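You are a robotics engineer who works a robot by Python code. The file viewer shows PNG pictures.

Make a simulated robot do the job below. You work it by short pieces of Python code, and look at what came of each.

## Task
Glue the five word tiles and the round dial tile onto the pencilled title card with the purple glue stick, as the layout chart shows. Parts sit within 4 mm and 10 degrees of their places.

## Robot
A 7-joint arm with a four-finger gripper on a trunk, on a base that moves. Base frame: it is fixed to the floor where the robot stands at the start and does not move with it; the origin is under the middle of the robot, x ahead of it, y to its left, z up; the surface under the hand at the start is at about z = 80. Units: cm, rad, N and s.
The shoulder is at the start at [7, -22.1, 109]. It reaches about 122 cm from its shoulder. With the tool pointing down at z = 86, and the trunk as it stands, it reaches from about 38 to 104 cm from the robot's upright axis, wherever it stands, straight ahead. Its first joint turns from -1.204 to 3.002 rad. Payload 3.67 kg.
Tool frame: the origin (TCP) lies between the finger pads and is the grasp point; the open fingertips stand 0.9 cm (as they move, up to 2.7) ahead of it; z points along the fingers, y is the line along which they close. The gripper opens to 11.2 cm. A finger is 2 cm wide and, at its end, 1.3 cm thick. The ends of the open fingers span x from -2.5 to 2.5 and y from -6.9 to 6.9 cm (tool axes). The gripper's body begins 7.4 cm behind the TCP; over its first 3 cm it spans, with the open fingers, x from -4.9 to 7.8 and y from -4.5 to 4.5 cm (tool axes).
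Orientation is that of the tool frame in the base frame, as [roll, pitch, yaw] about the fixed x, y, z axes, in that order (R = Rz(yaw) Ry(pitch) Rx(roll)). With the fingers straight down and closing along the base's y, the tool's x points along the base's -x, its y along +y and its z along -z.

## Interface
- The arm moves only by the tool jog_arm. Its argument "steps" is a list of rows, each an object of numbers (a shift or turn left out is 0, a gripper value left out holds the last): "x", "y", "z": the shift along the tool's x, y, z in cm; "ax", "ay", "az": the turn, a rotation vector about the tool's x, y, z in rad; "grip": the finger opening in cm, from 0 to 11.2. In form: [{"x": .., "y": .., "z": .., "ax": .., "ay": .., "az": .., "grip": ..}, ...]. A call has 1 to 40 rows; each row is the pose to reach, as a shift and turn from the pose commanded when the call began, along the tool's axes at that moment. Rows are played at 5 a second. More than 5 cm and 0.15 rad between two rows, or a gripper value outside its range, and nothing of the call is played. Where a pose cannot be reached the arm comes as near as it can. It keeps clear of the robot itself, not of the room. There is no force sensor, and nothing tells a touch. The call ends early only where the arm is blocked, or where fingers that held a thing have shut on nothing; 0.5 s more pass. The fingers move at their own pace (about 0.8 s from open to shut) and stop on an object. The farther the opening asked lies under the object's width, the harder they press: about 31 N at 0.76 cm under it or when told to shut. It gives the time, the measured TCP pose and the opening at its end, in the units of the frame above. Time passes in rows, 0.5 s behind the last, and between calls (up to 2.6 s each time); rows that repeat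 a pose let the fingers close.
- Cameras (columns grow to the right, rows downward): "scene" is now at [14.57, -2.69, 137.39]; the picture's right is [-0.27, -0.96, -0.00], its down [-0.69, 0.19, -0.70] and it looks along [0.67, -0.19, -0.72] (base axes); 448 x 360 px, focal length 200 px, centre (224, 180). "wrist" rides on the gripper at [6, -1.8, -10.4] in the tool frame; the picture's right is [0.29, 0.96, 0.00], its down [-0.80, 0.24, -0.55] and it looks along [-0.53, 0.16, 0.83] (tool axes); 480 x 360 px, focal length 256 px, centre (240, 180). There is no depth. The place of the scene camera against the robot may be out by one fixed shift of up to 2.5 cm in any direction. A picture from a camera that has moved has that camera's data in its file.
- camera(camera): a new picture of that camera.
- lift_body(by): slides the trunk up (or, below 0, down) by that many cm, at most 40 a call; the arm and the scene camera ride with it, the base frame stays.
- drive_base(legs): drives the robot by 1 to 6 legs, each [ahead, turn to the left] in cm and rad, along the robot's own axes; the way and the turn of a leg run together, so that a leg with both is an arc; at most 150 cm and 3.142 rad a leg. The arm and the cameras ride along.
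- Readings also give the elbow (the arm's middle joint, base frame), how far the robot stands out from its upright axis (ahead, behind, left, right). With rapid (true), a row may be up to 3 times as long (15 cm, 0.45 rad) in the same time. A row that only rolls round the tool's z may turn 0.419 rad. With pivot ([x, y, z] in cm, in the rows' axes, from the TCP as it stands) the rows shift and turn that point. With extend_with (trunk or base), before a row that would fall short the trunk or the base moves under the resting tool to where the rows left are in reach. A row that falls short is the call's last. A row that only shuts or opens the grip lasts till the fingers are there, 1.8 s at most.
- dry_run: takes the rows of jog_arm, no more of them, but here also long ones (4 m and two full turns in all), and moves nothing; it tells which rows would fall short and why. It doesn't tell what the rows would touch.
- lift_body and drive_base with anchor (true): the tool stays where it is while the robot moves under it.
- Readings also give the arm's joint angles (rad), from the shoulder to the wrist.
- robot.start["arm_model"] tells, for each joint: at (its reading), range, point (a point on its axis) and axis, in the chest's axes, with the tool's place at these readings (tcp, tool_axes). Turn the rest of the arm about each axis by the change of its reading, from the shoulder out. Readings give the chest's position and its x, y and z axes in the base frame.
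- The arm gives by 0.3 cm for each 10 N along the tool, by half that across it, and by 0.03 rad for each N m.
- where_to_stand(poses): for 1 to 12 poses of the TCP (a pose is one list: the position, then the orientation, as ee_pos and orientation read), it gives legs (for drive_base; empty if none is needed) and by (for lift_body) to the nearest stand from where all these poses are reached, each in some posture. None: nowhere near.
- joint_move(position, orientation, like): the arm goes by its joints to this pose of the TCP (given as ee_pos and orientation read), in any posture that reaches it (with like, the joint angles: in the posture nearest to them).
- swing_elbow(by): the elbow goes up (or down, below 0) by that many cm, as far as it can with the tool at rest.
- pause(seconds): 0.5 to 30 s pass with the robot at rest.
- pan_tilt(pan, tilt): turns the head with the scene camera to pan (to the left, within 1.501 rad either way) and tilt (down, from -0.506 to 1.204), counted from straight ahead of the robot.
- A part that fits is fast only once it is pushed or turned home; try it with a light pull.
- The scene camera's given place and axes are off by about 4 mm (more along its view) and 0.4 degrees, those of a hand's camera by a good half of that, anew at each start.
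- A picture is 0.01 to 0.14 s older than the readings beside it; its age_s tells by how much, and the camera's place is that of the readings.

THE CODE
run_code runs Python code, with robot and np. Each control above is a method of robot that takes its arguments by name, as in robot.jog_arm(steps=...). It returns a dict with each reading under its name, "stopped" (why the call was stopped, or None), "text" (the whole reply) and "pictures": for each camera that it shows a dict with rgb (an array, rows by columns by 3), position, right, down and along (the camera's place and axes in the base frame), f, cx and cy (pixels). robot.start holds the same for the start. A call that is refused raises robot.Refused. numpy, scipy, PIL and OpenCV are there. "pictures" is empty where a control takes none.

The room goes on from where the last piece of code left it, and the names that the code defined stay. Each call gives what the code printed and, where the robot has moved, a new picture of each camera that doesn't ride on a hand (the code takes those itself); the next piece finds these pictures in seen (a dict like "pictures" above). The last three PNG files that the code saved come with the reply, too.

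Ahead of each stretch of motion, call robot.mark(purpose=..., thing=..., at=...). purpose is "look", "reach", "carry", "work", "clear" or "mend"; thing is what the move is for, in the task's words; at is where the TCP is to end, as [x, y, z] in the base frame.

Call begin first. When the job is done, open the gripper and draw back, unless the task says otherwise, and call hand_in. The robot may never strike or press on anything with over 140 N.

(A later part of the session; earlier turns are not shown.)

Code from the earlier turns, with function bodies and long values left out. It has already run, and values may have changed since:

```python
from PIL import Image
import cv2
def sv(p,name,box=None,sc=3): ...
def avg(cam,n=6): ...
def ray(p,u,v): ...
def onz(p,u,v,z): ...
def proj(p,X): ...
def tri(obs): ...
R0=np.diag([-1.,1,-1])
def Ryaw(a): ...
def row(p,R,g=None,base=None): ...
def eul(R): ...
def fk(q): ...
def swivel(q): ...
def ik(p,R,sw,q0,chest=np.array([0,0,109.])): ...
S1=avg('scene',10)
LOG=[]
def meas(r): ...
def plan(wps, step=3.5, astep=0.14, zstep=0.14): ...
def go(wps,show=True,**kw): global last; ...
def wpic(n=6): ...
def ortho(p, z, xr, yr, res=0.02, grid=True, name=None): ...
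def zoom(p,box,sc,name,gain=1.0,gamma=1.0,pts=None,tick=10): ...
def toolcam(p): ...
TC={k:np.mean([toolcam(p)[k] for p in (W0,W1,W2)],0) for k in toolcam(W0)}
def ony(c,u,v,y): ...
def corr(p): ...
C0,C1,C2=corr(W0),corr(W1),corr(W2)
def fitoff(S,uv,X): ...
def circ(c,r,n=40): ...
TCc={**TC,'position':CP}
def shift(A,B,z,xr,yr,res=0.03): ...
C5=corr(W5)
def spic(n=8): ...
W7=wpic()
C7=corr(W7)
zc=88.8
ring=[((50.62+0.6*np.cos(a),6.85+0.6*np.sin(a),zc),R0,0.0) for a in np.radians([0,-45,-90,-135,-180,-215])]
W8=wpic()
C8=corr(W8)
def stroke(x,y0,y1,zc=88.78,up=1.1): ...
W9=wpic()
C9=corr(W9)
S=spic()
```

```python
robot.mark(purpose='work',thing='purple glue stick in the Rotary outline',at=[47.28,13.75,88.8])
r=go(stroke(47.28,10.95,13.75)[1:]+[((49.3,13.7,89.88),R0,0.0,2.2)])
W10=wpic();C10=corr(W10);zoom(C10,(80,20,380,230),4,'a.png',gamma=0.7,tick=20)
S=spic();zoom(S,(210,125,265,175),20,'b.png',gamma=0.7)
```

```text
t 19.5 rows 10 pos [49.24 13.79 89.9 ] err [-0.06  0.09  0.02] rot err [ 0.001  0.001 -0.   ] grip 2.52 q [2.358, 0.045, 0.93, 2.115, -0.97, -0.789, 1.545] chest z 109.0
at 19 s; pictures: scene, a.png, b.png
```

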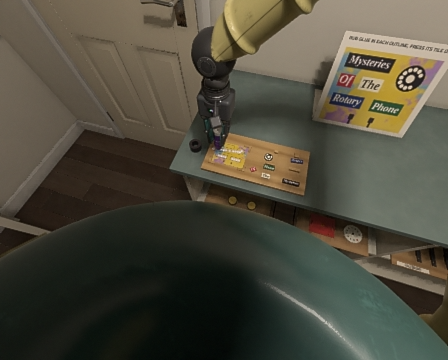

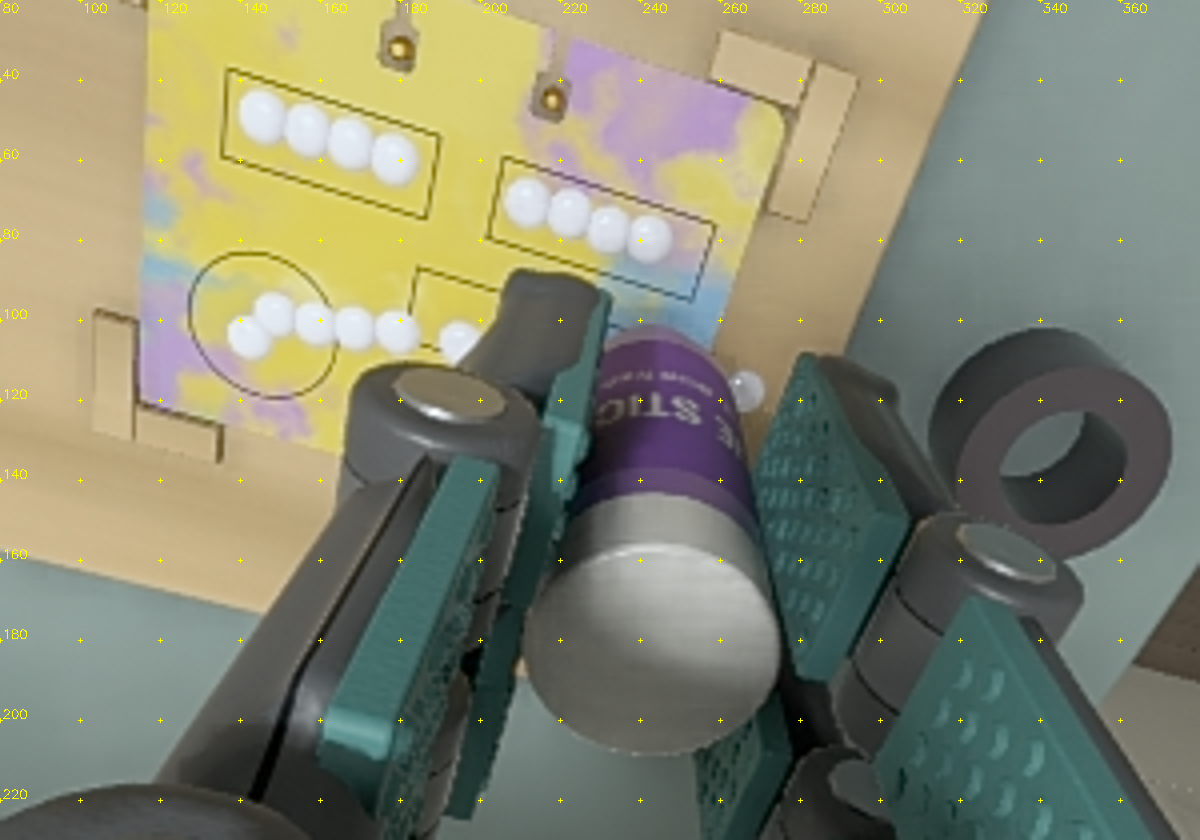

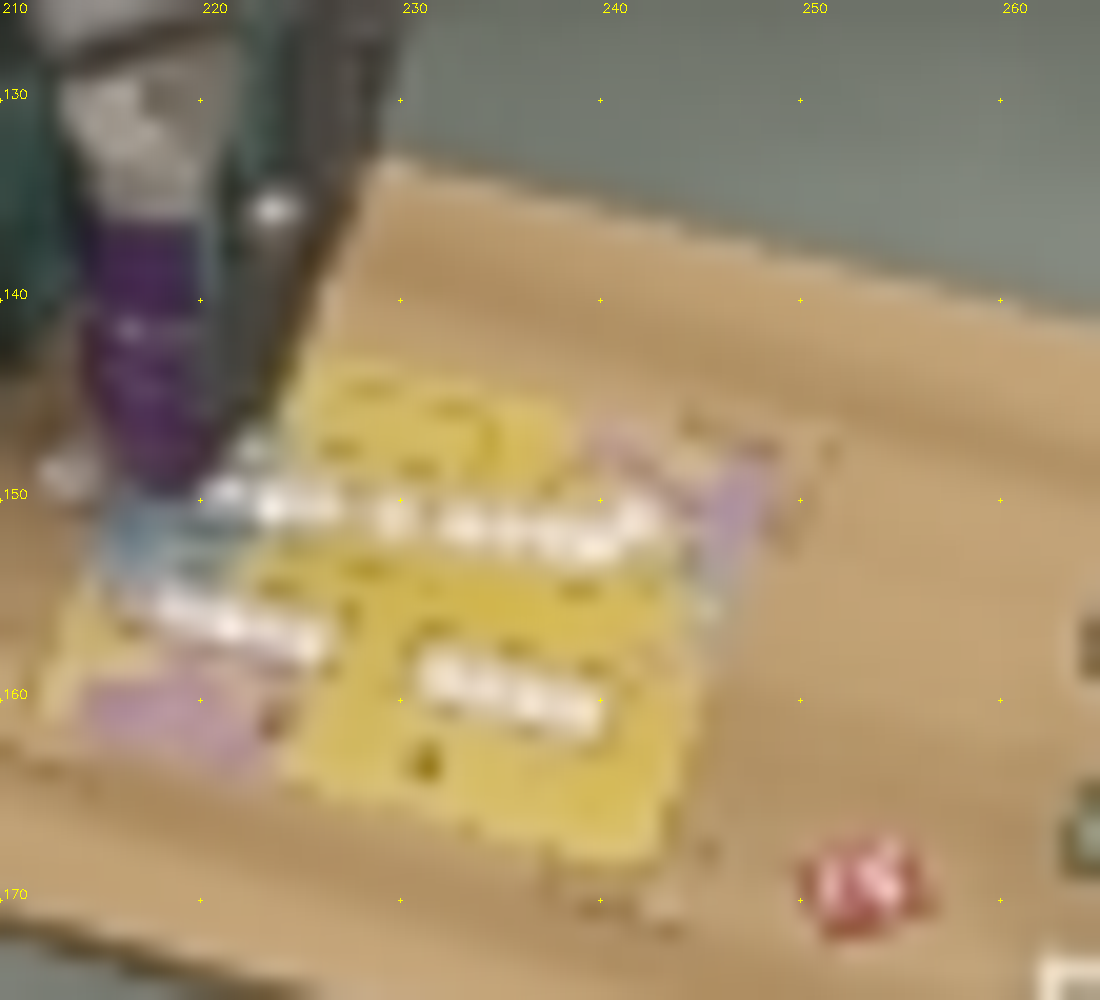

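```python
zc=88.78
robot.mark(purpose='work',thing='purple glue stick in the Of and The outlines',at=[49.18,9.75,88.8])
w=[((49.3,13.7,zc+0.35),R0,0.0),((49.3,13.7,zc),R0,0.0),((49.1,12.78,zc),R0,0.0,0.5),((49.1,12.78,zc+0.3),R0,0.0),((49.1,12.78,zc+1.1),R0,0.0)]+stroke(49.18,11.25,9.72)
r=go(w)
robot.mark(purpose='work',thing='purple glue stick in the dial and Mysteries outlines',at=[51.52,13.7,88.8])
arc=[np.array((50.62+0.92*np.cos(a),6.87+0.92*np.sin(a),zc)) for a in np.radians(np.linspace(170,405,8))]
w=[(arc[0]+[0,0,1.1],R0,0.0,2.0),(arc[0]+[0,0,.35],R0,0.0)]+[(a,R0,0.0) for a in arc]+[(arc[-1]+[0,0,.3],R0,0.0),(arc[-1]+[0,0,1.1],R0,0.0)]+stroke(51.52,9.85,13.7)
r=go(w)
W11=wpic();C11=corr(W11);zoom(C11,(80,0,380,230),4,'a.png',gamma=0.7,tick=20)
S=spic();zoom(S,(210,125,265,175),20,'b.png',gamma=0.7)
ortho(C10,82.15,(45,52),(18,25),res=0.008,name='c.png');
```

```text
t 22.7 rows 14 pos [49.18  9.7  89.81] err [ 0.   -0.02 -0.07] rot err [ 0.001  0.003 -0.   ] grip 2.52 q [2.386, 0.106, 0.885, 2.176, -0.988, -0.77, 1.517] chest z 108.84
t 28.2 rows 26 pos [51.51 13.73 89.84] err [-0.01  0.03 -0.04] rot err [ 0.001  0.003 -0.   ] grip 2.52 q [2.339, 0.059, 0.922, 2.073, -0.963, -0.813, 1.499] chest z 108.88
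at 28 s; pictures: scene, a.png, b.png, c.png
```

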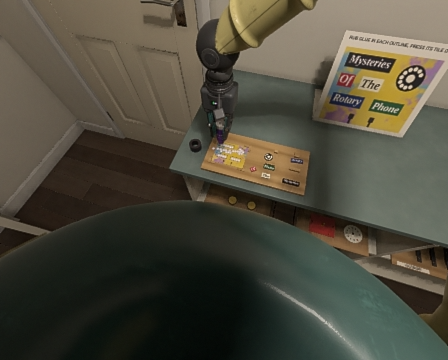

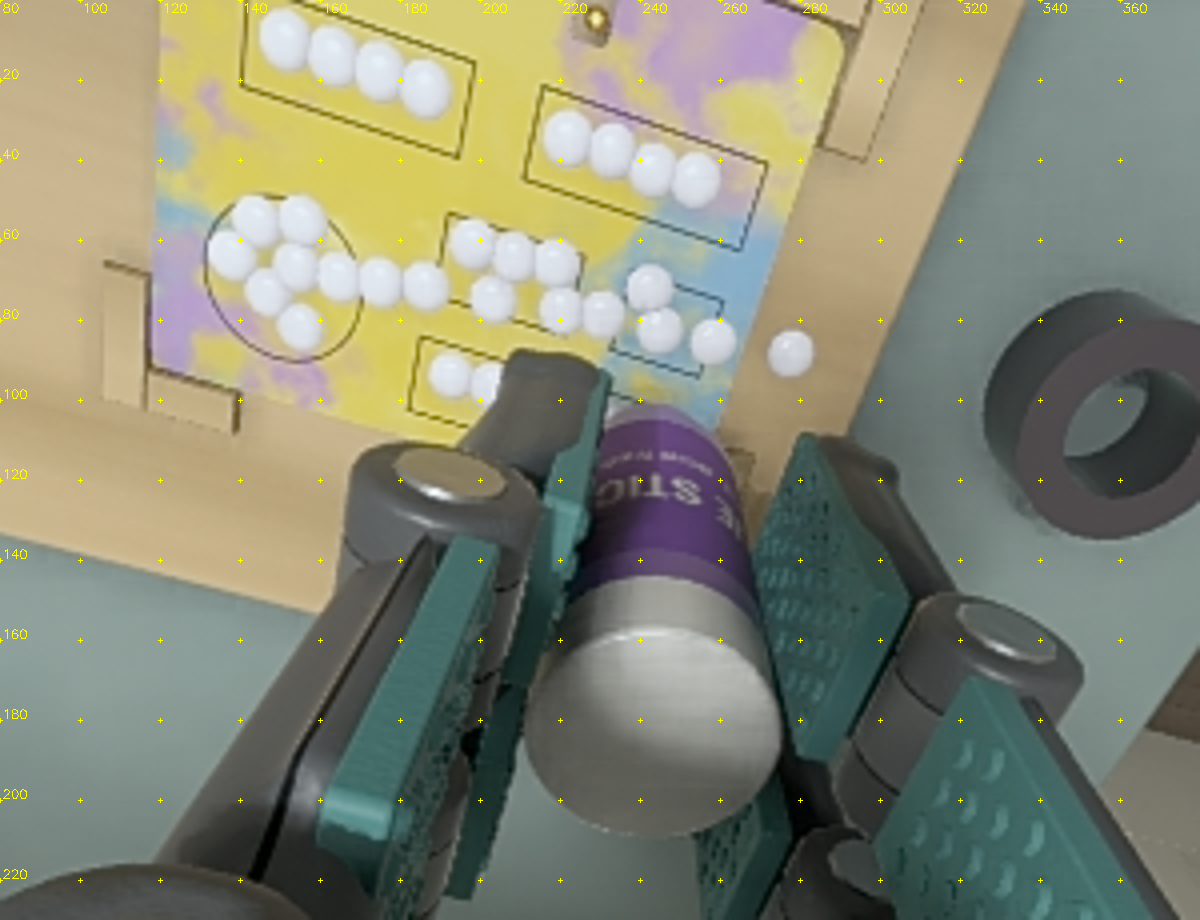

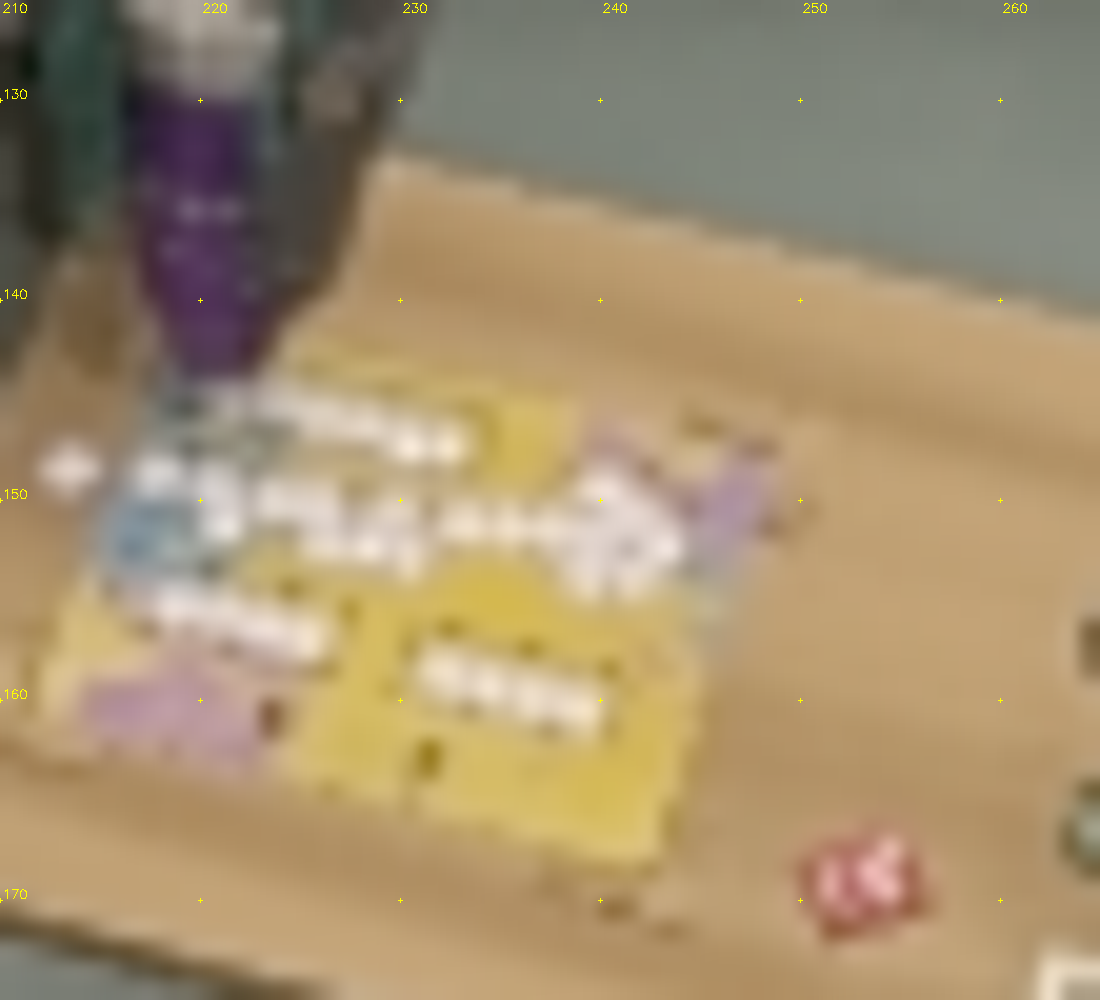

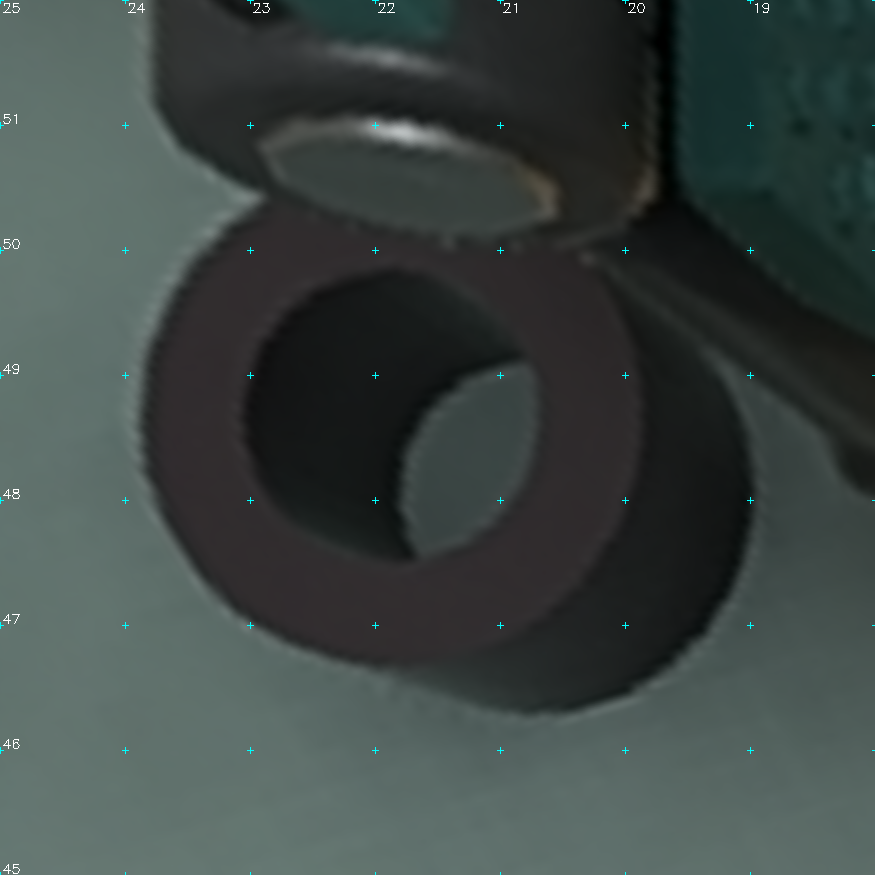

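```python
robot.mark(purpose='carry',thing='purple glue stick',at=[48.68,21.66,88.15])
r=go([((50.7,16,91.0),R0,0.0,2.8),((48.68,21.66,91.0),R0,0.0,2.2),((48.68,21.66,90.5),R0,0.0)])
W12=wpic();C12=corr(W12)
zoom(C12,(190,50,310,170),8,'a.png',gamma=0.6,pts=[proj(C12,circ((48.66,21.66,82.35),2.0)),proj(C12,circ((48.66,21.66,82.35),1.18))])
zoom(C5,(190,50,310,170),8,'b.png',gamma=0.6,pts=[proj(C5,circ((48.66,21.66,82.35),2.0)),proj(C5,circ((48.66,21.66,82.35),1.18))])
ortho(C12,81.4,(43,55),(3,17),res=0.0125,name='c.png');
for (u,v,dpx) in [(242.5,193.5,67.5),(243,182.7,63.6)]:
    o,d=ray(TCc,u,v); print(o+d*(-o[0]/d[0]))
```

```text
t 29.6 rows 5 pos [48.71 21.65 90.67] err [ 0.03 -0.01  0.17] rot err [ 0.001  0.003 -0.   ] grip 2.52 q [2.337, -0.072, 1.007, 1.991, -0.906, -0.834, 1.562] chest z 108.86
[ 0.    -0.05  -1.885]
[ 0.    -0.022 -1.095]
at 30 s; pictures: scene, a.png, b.png, c.png
```

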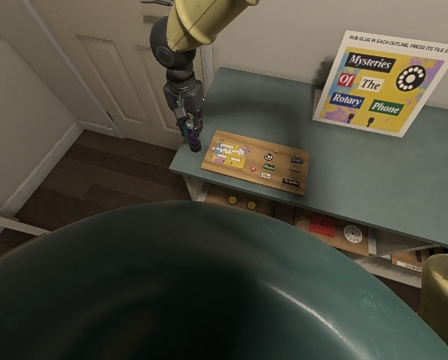

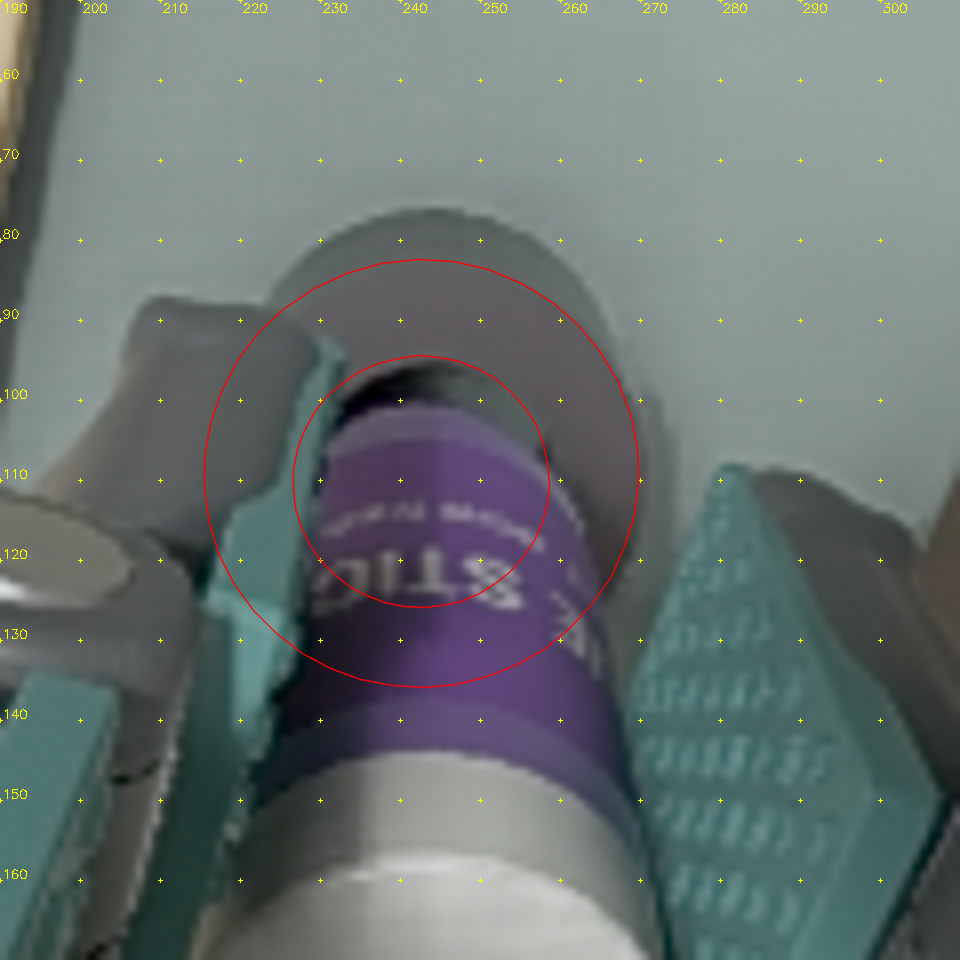

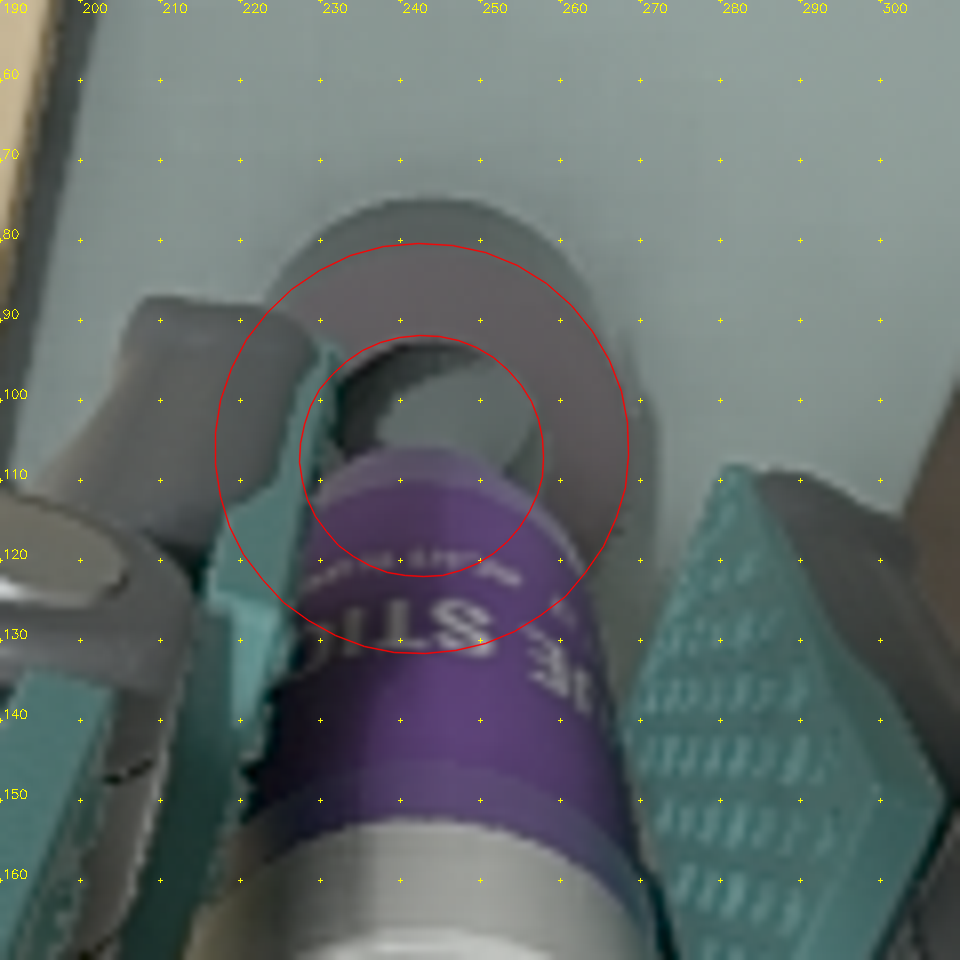

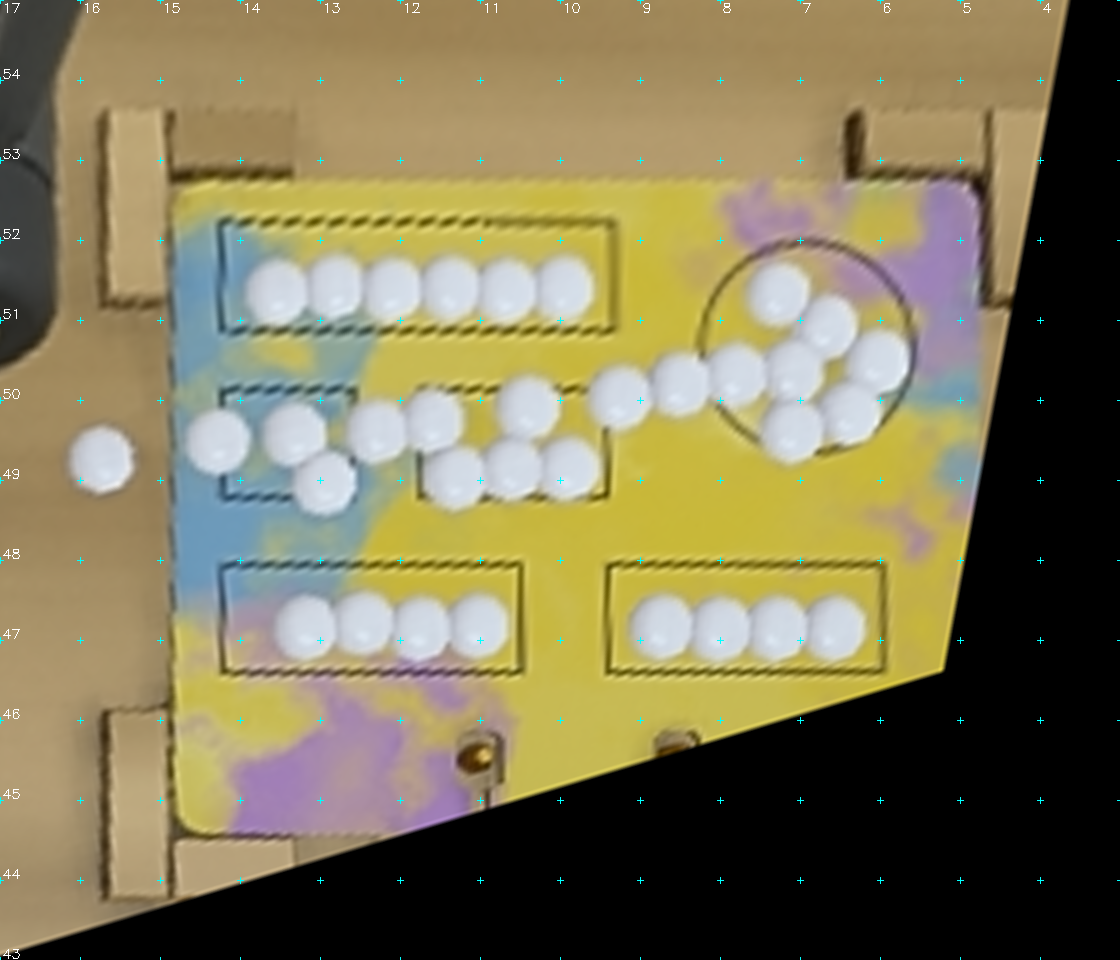

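```python
P=np.array([48.8,21.67,88.12])
r=go([(P+[0,0,1.9],R0,0.0),(P,R0,0.0,0.7)])
W13=wpic();C13=corr(W13)
zoom(C13,(150,20,400,230),5,'a.png',gamma=0.6,pts=[proj(C13,circ((48.72,21.7,82.35),2.0))])
```

```text
t 30.8 rows 4 pos [48.94 21.66 88.02] err [ 0.14 -0.01 -0.1 ] rot err [ 0.001  0.006 -0.001] grip 2.52 q [2.309, -0.093, 0.979, 1.991, -0.932, -0.798, 1.58] chest z 108.89
at 31 s; pictures: scene, a.png
```

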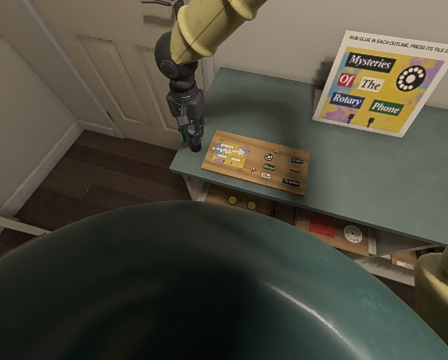

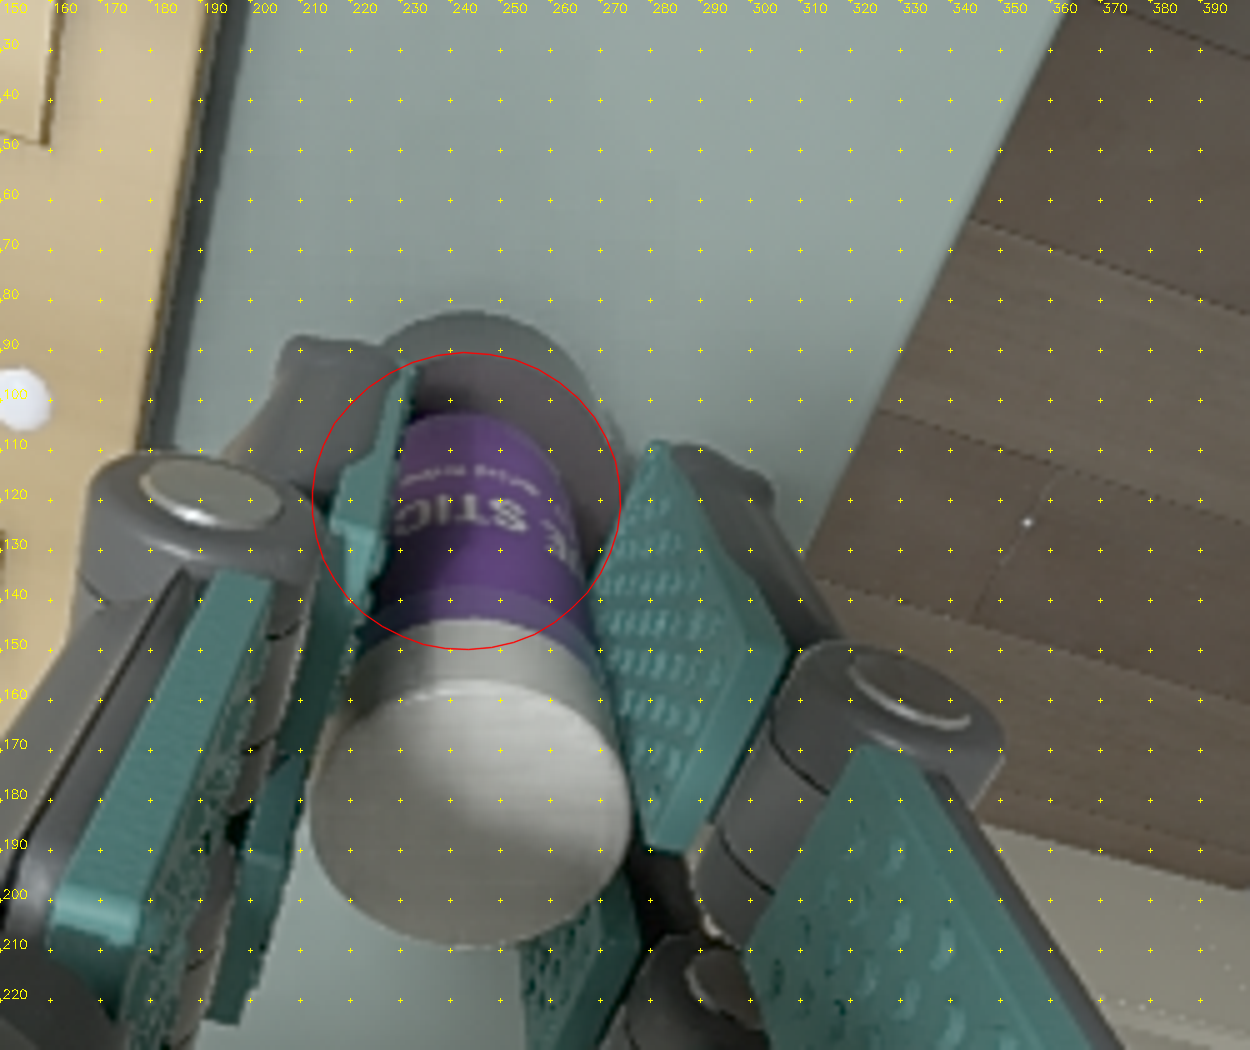

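```python
robot.mark(purpose='clear',thing='purple glue stick',at=[48.8,21.67,93.5])
r=go([(P,R0,4.6),(P+[0,0,5.4],R0,4.6,2.8)])
robot.mark(purpose='reach',thing='word tile The',at=[45.15,-2.6,84.9])
r=go([((48.3,18.5,93.8),R0,4.6),((45.4,-0.8,88.2),R0,3.3,4.2),((45.15,-2.6,86.3),R0,3.3,1.5)])
W14=wpic();C14=corr(W14)
zoom(C14,(0,0,480,270),3,'a.png',gamma=0.7,tick=40)
zoom(C14,(190,50,310,190),8,'b.png',gamma=0.7)
def onx(c,u,v,x):
    o,d=ray(c,u,v);return o+d*(x-o[0])/d[0]
for uv in [(370.3,145.2),(375,147.5),(378,146.3),(386,149.5),(395,154),(399,159),(400,163),(422,183),(129.8,74.5),(122,72.5),(113,67.5),(96,66),(92,68),(89,72.5),(70,79)]: print(onx(TCc,*uv,2.5))
```

```text
t 32.1 rows 3 pos [48.92 21.73 93.71] err [0.12 0.06 0.19] rot err [ 0.005 -0.002 -0.002] grip 4.63 q [2.358, -0.038, 1.04, 1.984, -0.881, -0.88, 1.545] chest z 108.94
t 34.1 rows 8 pos [45.12 -2.58 86.27] err [-0.03  0.02 -0.03] rot err [0.003 0.    0.001] grip 3.32 q [2.44, 0.244, 0.7, 2.409, -1.197, -0.637, 1.583] chest z 108.89
[2.5   5.676 1.036]
[2.5   5.869 0.9  ]
[2.5   6.2   1.225]
[2.5   6.587 1.098]
[2.5   6.939 0.82 ]
[2.5   6.833 0.266]
[ 2.5    6.587 -0.231]
[ 2.5    6.671 -1.786]
[ 2.5   -5.622  0.875]
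[ 2.5   -5.916  0.834]
[ 2.5   -6.388  1.132]
[ 2.5   -6.855  0.679]
[ 2.5   -6.832  0.302]
[ 2.5   -6.666 -0.287]
[ 2.5   -6.729 -1.418]
at 34 s; pictures: scene, a.png, b.png
```

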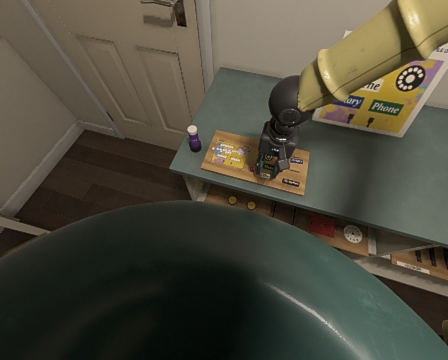

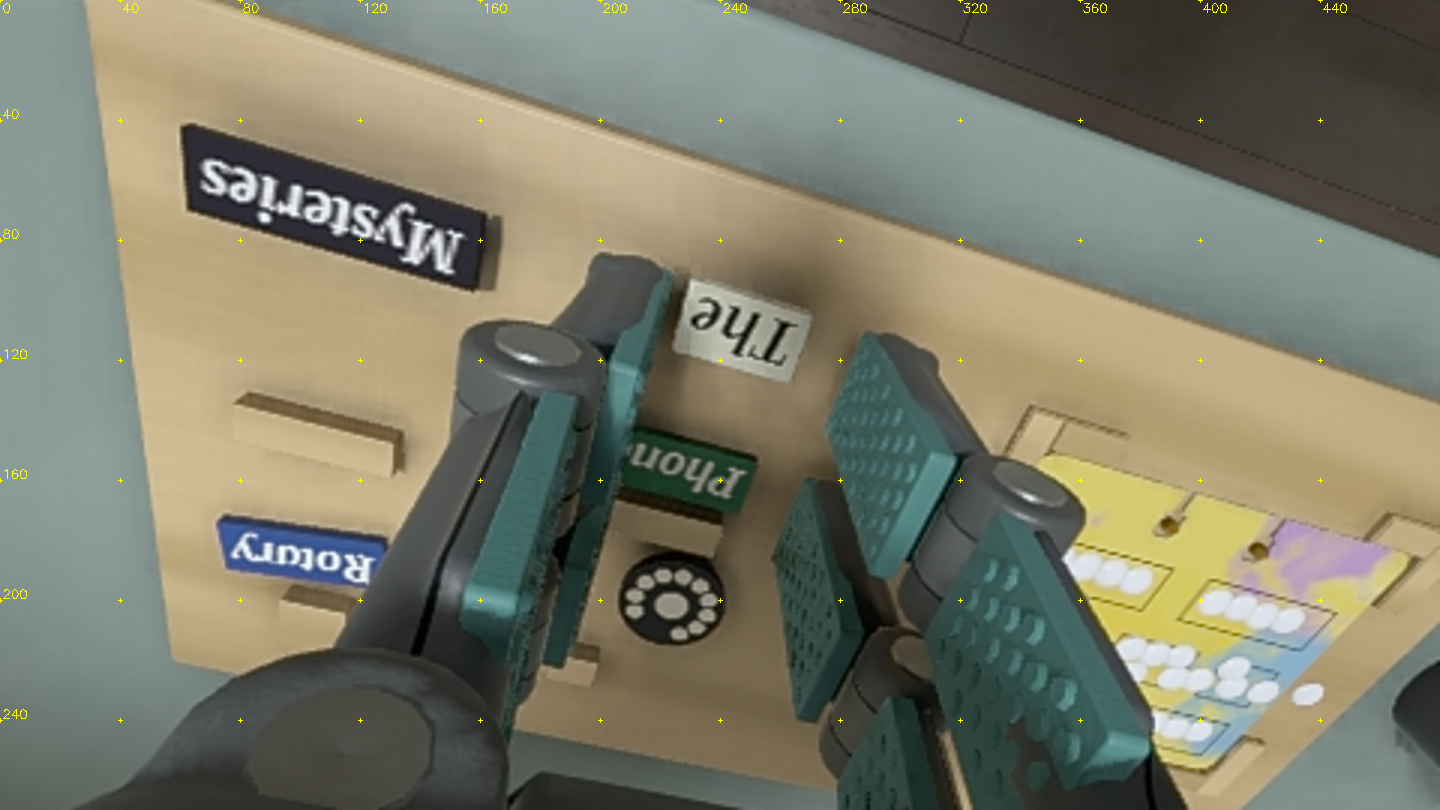

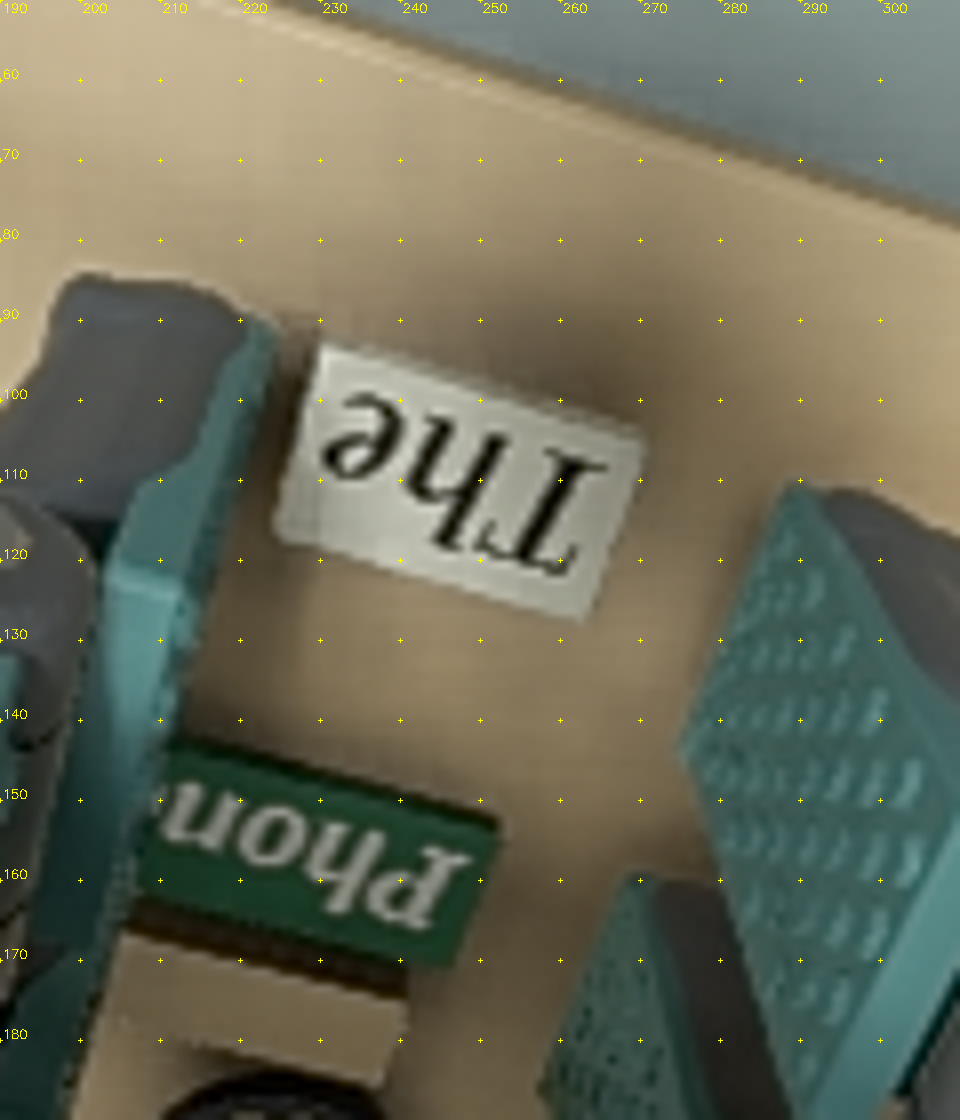

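```python
for z in (81.3,81.5): print(z,'card 12-14',shift(C12,C14,z,(45.2,48),(10.3,14.6)),'2-14',shift(C2,C14,z,(44.6,46.4),(10.3,14.6)),'9-14',shift(C9,C14,z,(44.6,46),(11.3,14.2)),'phone 2-14',shift(C2,C14,z,(46.6,47.8),(-3.8,-1.4)),'dial 1-14',shift(C1,C14,z,(50,52),(-3.2,-1)))
for z in (82.2,82.4): print(z,'The 2-14',shift(C2,C14,z,(43.3,44.4),(-3.5,-1.4)),'The 1-14',shift(C1,C14,z,(43,44.4),(-3.7,-1.4)),'Mys 0-14',shift(C0,C14,z,(42.9,44.4),(-12.6,-7.5)))
def rectpose(C,uvs,z):
    # corners in reading order: top-left, top-right, bottom-right, bottom-left
    X=np.array([onz(C,u,v,z) for u,v in uvs]);c=X.mean(0);a=(X[0]-X[1]+X[3]-X[2])/2;b=(X[0]-X[3]+X[1]-X[2])/2
    la,lb=np.linalg.norm(a),np.linalg.norm(b)
    ang=(np.arctan2(-a[0],a[1])*la**2+np.arctan2(b[1],b[0])*lb**2)/(la**2+lb**2)
    return c,round(np.degrees(ang),1),round(la,2),round(lb,2)
print(rectpose(C14,[(263,127.6),(224,117.3),(230.2,93.3),(270.8,105)],82.4))
print(C14['tp'],C14['cp'])
for uv in [(224.7,91),(288.7,109.7),(274.6,144),(268.5,158.7),(257,186.5)]: print(onz(TCc,*uv,2.6),onz(TCc,*uv,2.75))
ortho(C14,81.55,(42,56),(-14,5),res=0.0125,name='a.png');
# chart
src=np.float32([(450,295),(1236,410),(871,990),(229,860)])/8+np.float32([290,10])
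H=cv2.getPerspectiveTransform(src-0.5,np.float32([(0,0),(1010,0),(1010,820),(0,820)]))
Image.fromarray(np.clip(cv2.warpPerspective(S1['rgb'].astype(np.float32),H,(1010,820),flags=cv2.INTER_CUBIC),0,255).astype(np.uint8)).save('b.png')
```

```text
81.3 card 12-14 [-0.097 -0.022  0.898] 2-14 [0.02  0.068 0.814] 9-14 [0.038 0.122 0.842] phone 2-14 [0.091 0.222 0.899] dial 1-14 [ 0.029 -0.138  0.969]
81.5 card 12-14 [-0.155 -0.316  0.9  ] 2-14 [-0.028 -0.124  0.798] 9-14 [ 0.003 -0.081  0.766] phone 2-14 [0.053 0.072 0.908] dial 1-14 [-0.01  -0.104  0.965]
82.2 The 2-14 [0.05  0.082 0.891] The 1-14 [ 0.002 -0.111  0.951] Mys 0-14 [ 0.11  -0.138  0.837]
82.4 The 2-14 [ 0.024 -0.069  0.917] The 1-14 [-0.02  -0.072  0.937] Mys 0-14 [0.027 0.069 0.827]
(array([43.607, -2.773, 82.4  ]), np.float64(1.1), np.float64(2.34), np.float64(1.39))
[45.07  -2.605 86.354] [45.15 -2.6  86.3 ]
[ 2.526 -1.705  2.6  ] [ 2.486 -1.703  2.75 ]
[2.568 1.65  2.6  ] [2.529 1.692 2.75 ]
[0.567 1.654 2.6  ] [0.504 1.696 2.75 ]
[-0.396  1.653  2.6  ] [-0.47   1.695  2.75 ]
[-2.421  1.652  2.6  ] [-2.518  1.694  2.75 ]
at 34 s; pictures: a.png, b.png
```

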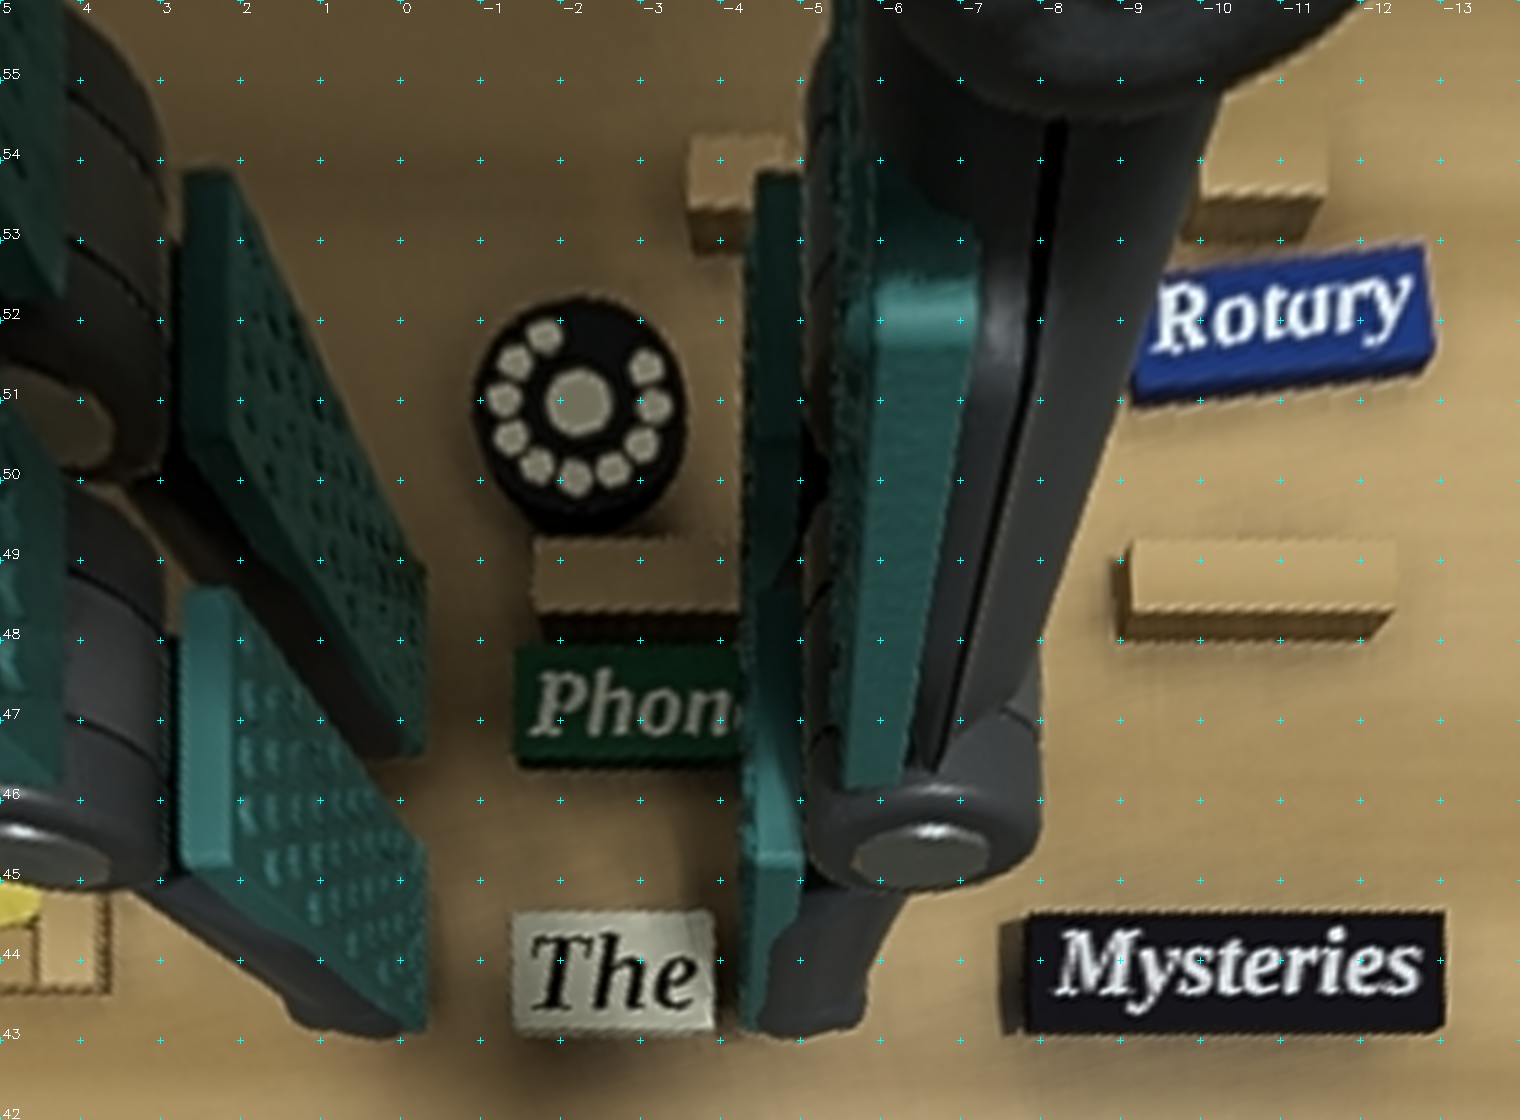

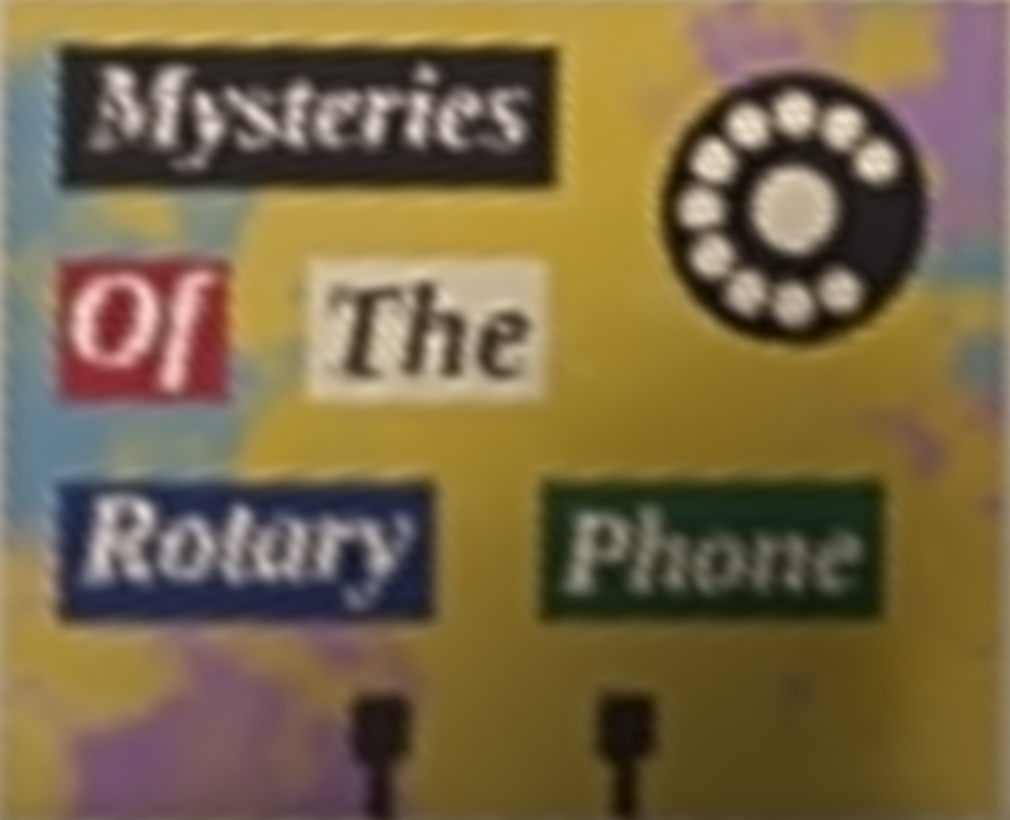

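```python
P=np.array([45.17,-2.75,84.78])
r=go([(P+[0,0,0.5],R0,3.3),(P,R0,3.3),(P,R0,3.3),(P,R0,1.7)])
W15=wpic();C15=corr(W15);zoom(C15,(190,50,310,190),6,'a.png',gamma=0.7)
if r['grip_width']>1.95:
    robot.mark(purpose='carry',thing='word tile The',at=[50.93,10.56,84.1])
    r=go([(P+[0,0,0.7],R0,1.7),(P+[0.6,1.4,1.6],R0,1.7),((50.93,10.56,85.4),R0,1.7,2.8),((50.93,10.56,84.9),R0,1.7)])
    W16=wpic();C16=corr(W16);zoom(C16,(150,10,350,190),6,'b.png',gamma=0.7)
```

```text
t 35.5 rows 4 pos [45.14 -2.75 84.93] err [-0.03  0.    0.15] rot err [ 0.003  0.001 -0.001] grip 1.73 q [2.426, 0.22, 0.675, 2.409, -1.229, -0.606, 1.606] chest z 108.89
at 36 s; pictures: scene, a.png
```

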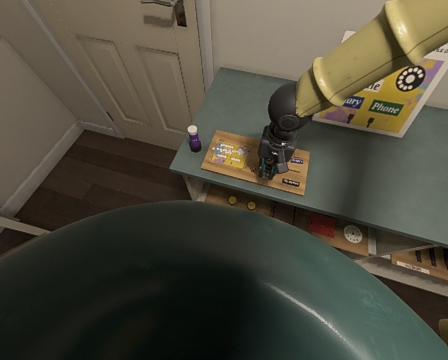

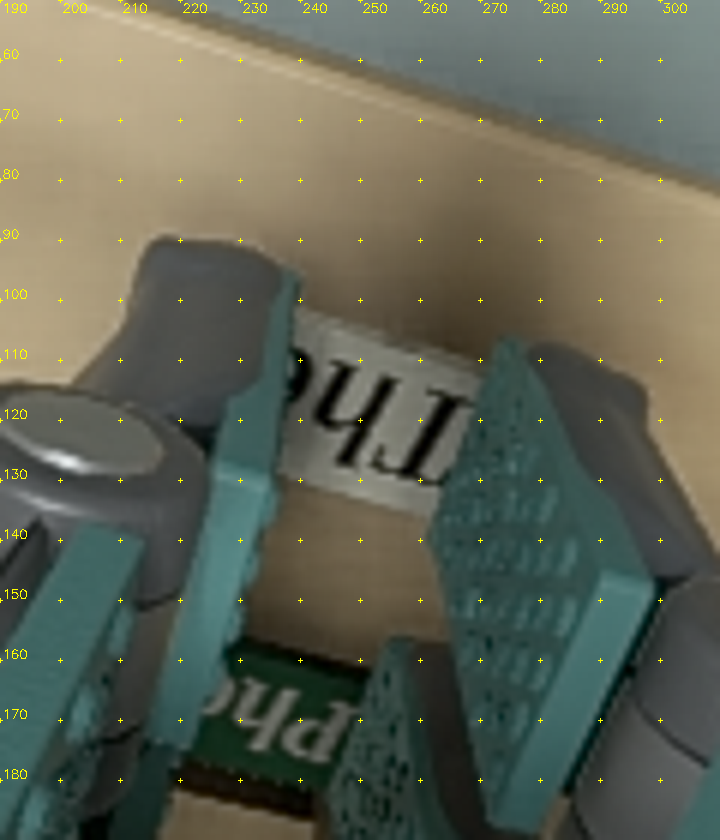

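```python
def fkp(r): 
    p,R,_=fk(r['joint angles']);A=np.array(r['chest axes']).T;return A@p+np.array(r['chest position']),p
for W,rr in ((W13,LOG[-4]),(W14,LOG[-2]),(W15,LOG[-1])):
    print(W['cp'],W['tp'],W['position']-W['tR']@TC['position'],fkp(rr))
for z in (82.0,82.2,82.4): print(z,shift(C14,C15,z,(43,44.3),(-3.4,-2.1),0.015),shift(C14,C15,z-0.8,(46.3,48),(-3.8,-2.2),0.015))
for uv in [(240,95.5),(274,106),(261,140.5),(255.5,155.5),(244.5,184)]: print(onz(TCc,*uv,2.5),onz(TCc,*uv,2.7))
zoom(C15,(215,80,305,150),14,'a.png',gamma=0.55)
S=spic();zoom(S,(245,150,300,195),20,'b.png',gamma=0.6)
```

```text
[48.8  21.67 88.12] [48.94 21.66 88.02] [48.872 21.701 88.054] (array([48.877, 21.811, 87.872]), array([ 48.783,  21.677, -20.938]))
[45.15 -2.6  86.3 ] [45.12 -2.58 86.27] [45.032 -2.641 86.442] (array([45.03 , -2.579, 86.222]), array([ 45.055,  -2.534, -22.659]))
[45.17 -2.75 84.78] [45.14 -2.75 84.93] [45.174 -2.778 84.996] (array([45.006, -2.789, 84.816]), array([ 45.046,  -2.743, -24.074]))
82.0 [ 0.056 -0.073  0.921] [ 0.066 -0.064  0.698]
82.2 [ 0.05  -0.077  0.929] [ 0.059 -0.069  0.706]
82.4 [ 0.044 -0.082  0.926] [ 0.045 -0.073  0.711]
[ 2.561 -0.935  2.5  ] [ 2.508 -0.919  2.7  ]
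[2.556 0.845 2.5  ] [2.503 0.888 2.7  ]
[0.59  0.846 2.5  ] [0.507 0.89  2.7  ]
[-0.365  0.855  2.5  ] [-0.464  0.899  2.7  ]
[-2.399  0.843  2.5  ] [-2.53   0.886  2.7  ]
at 36 s; pictures: a.png, b.png
```

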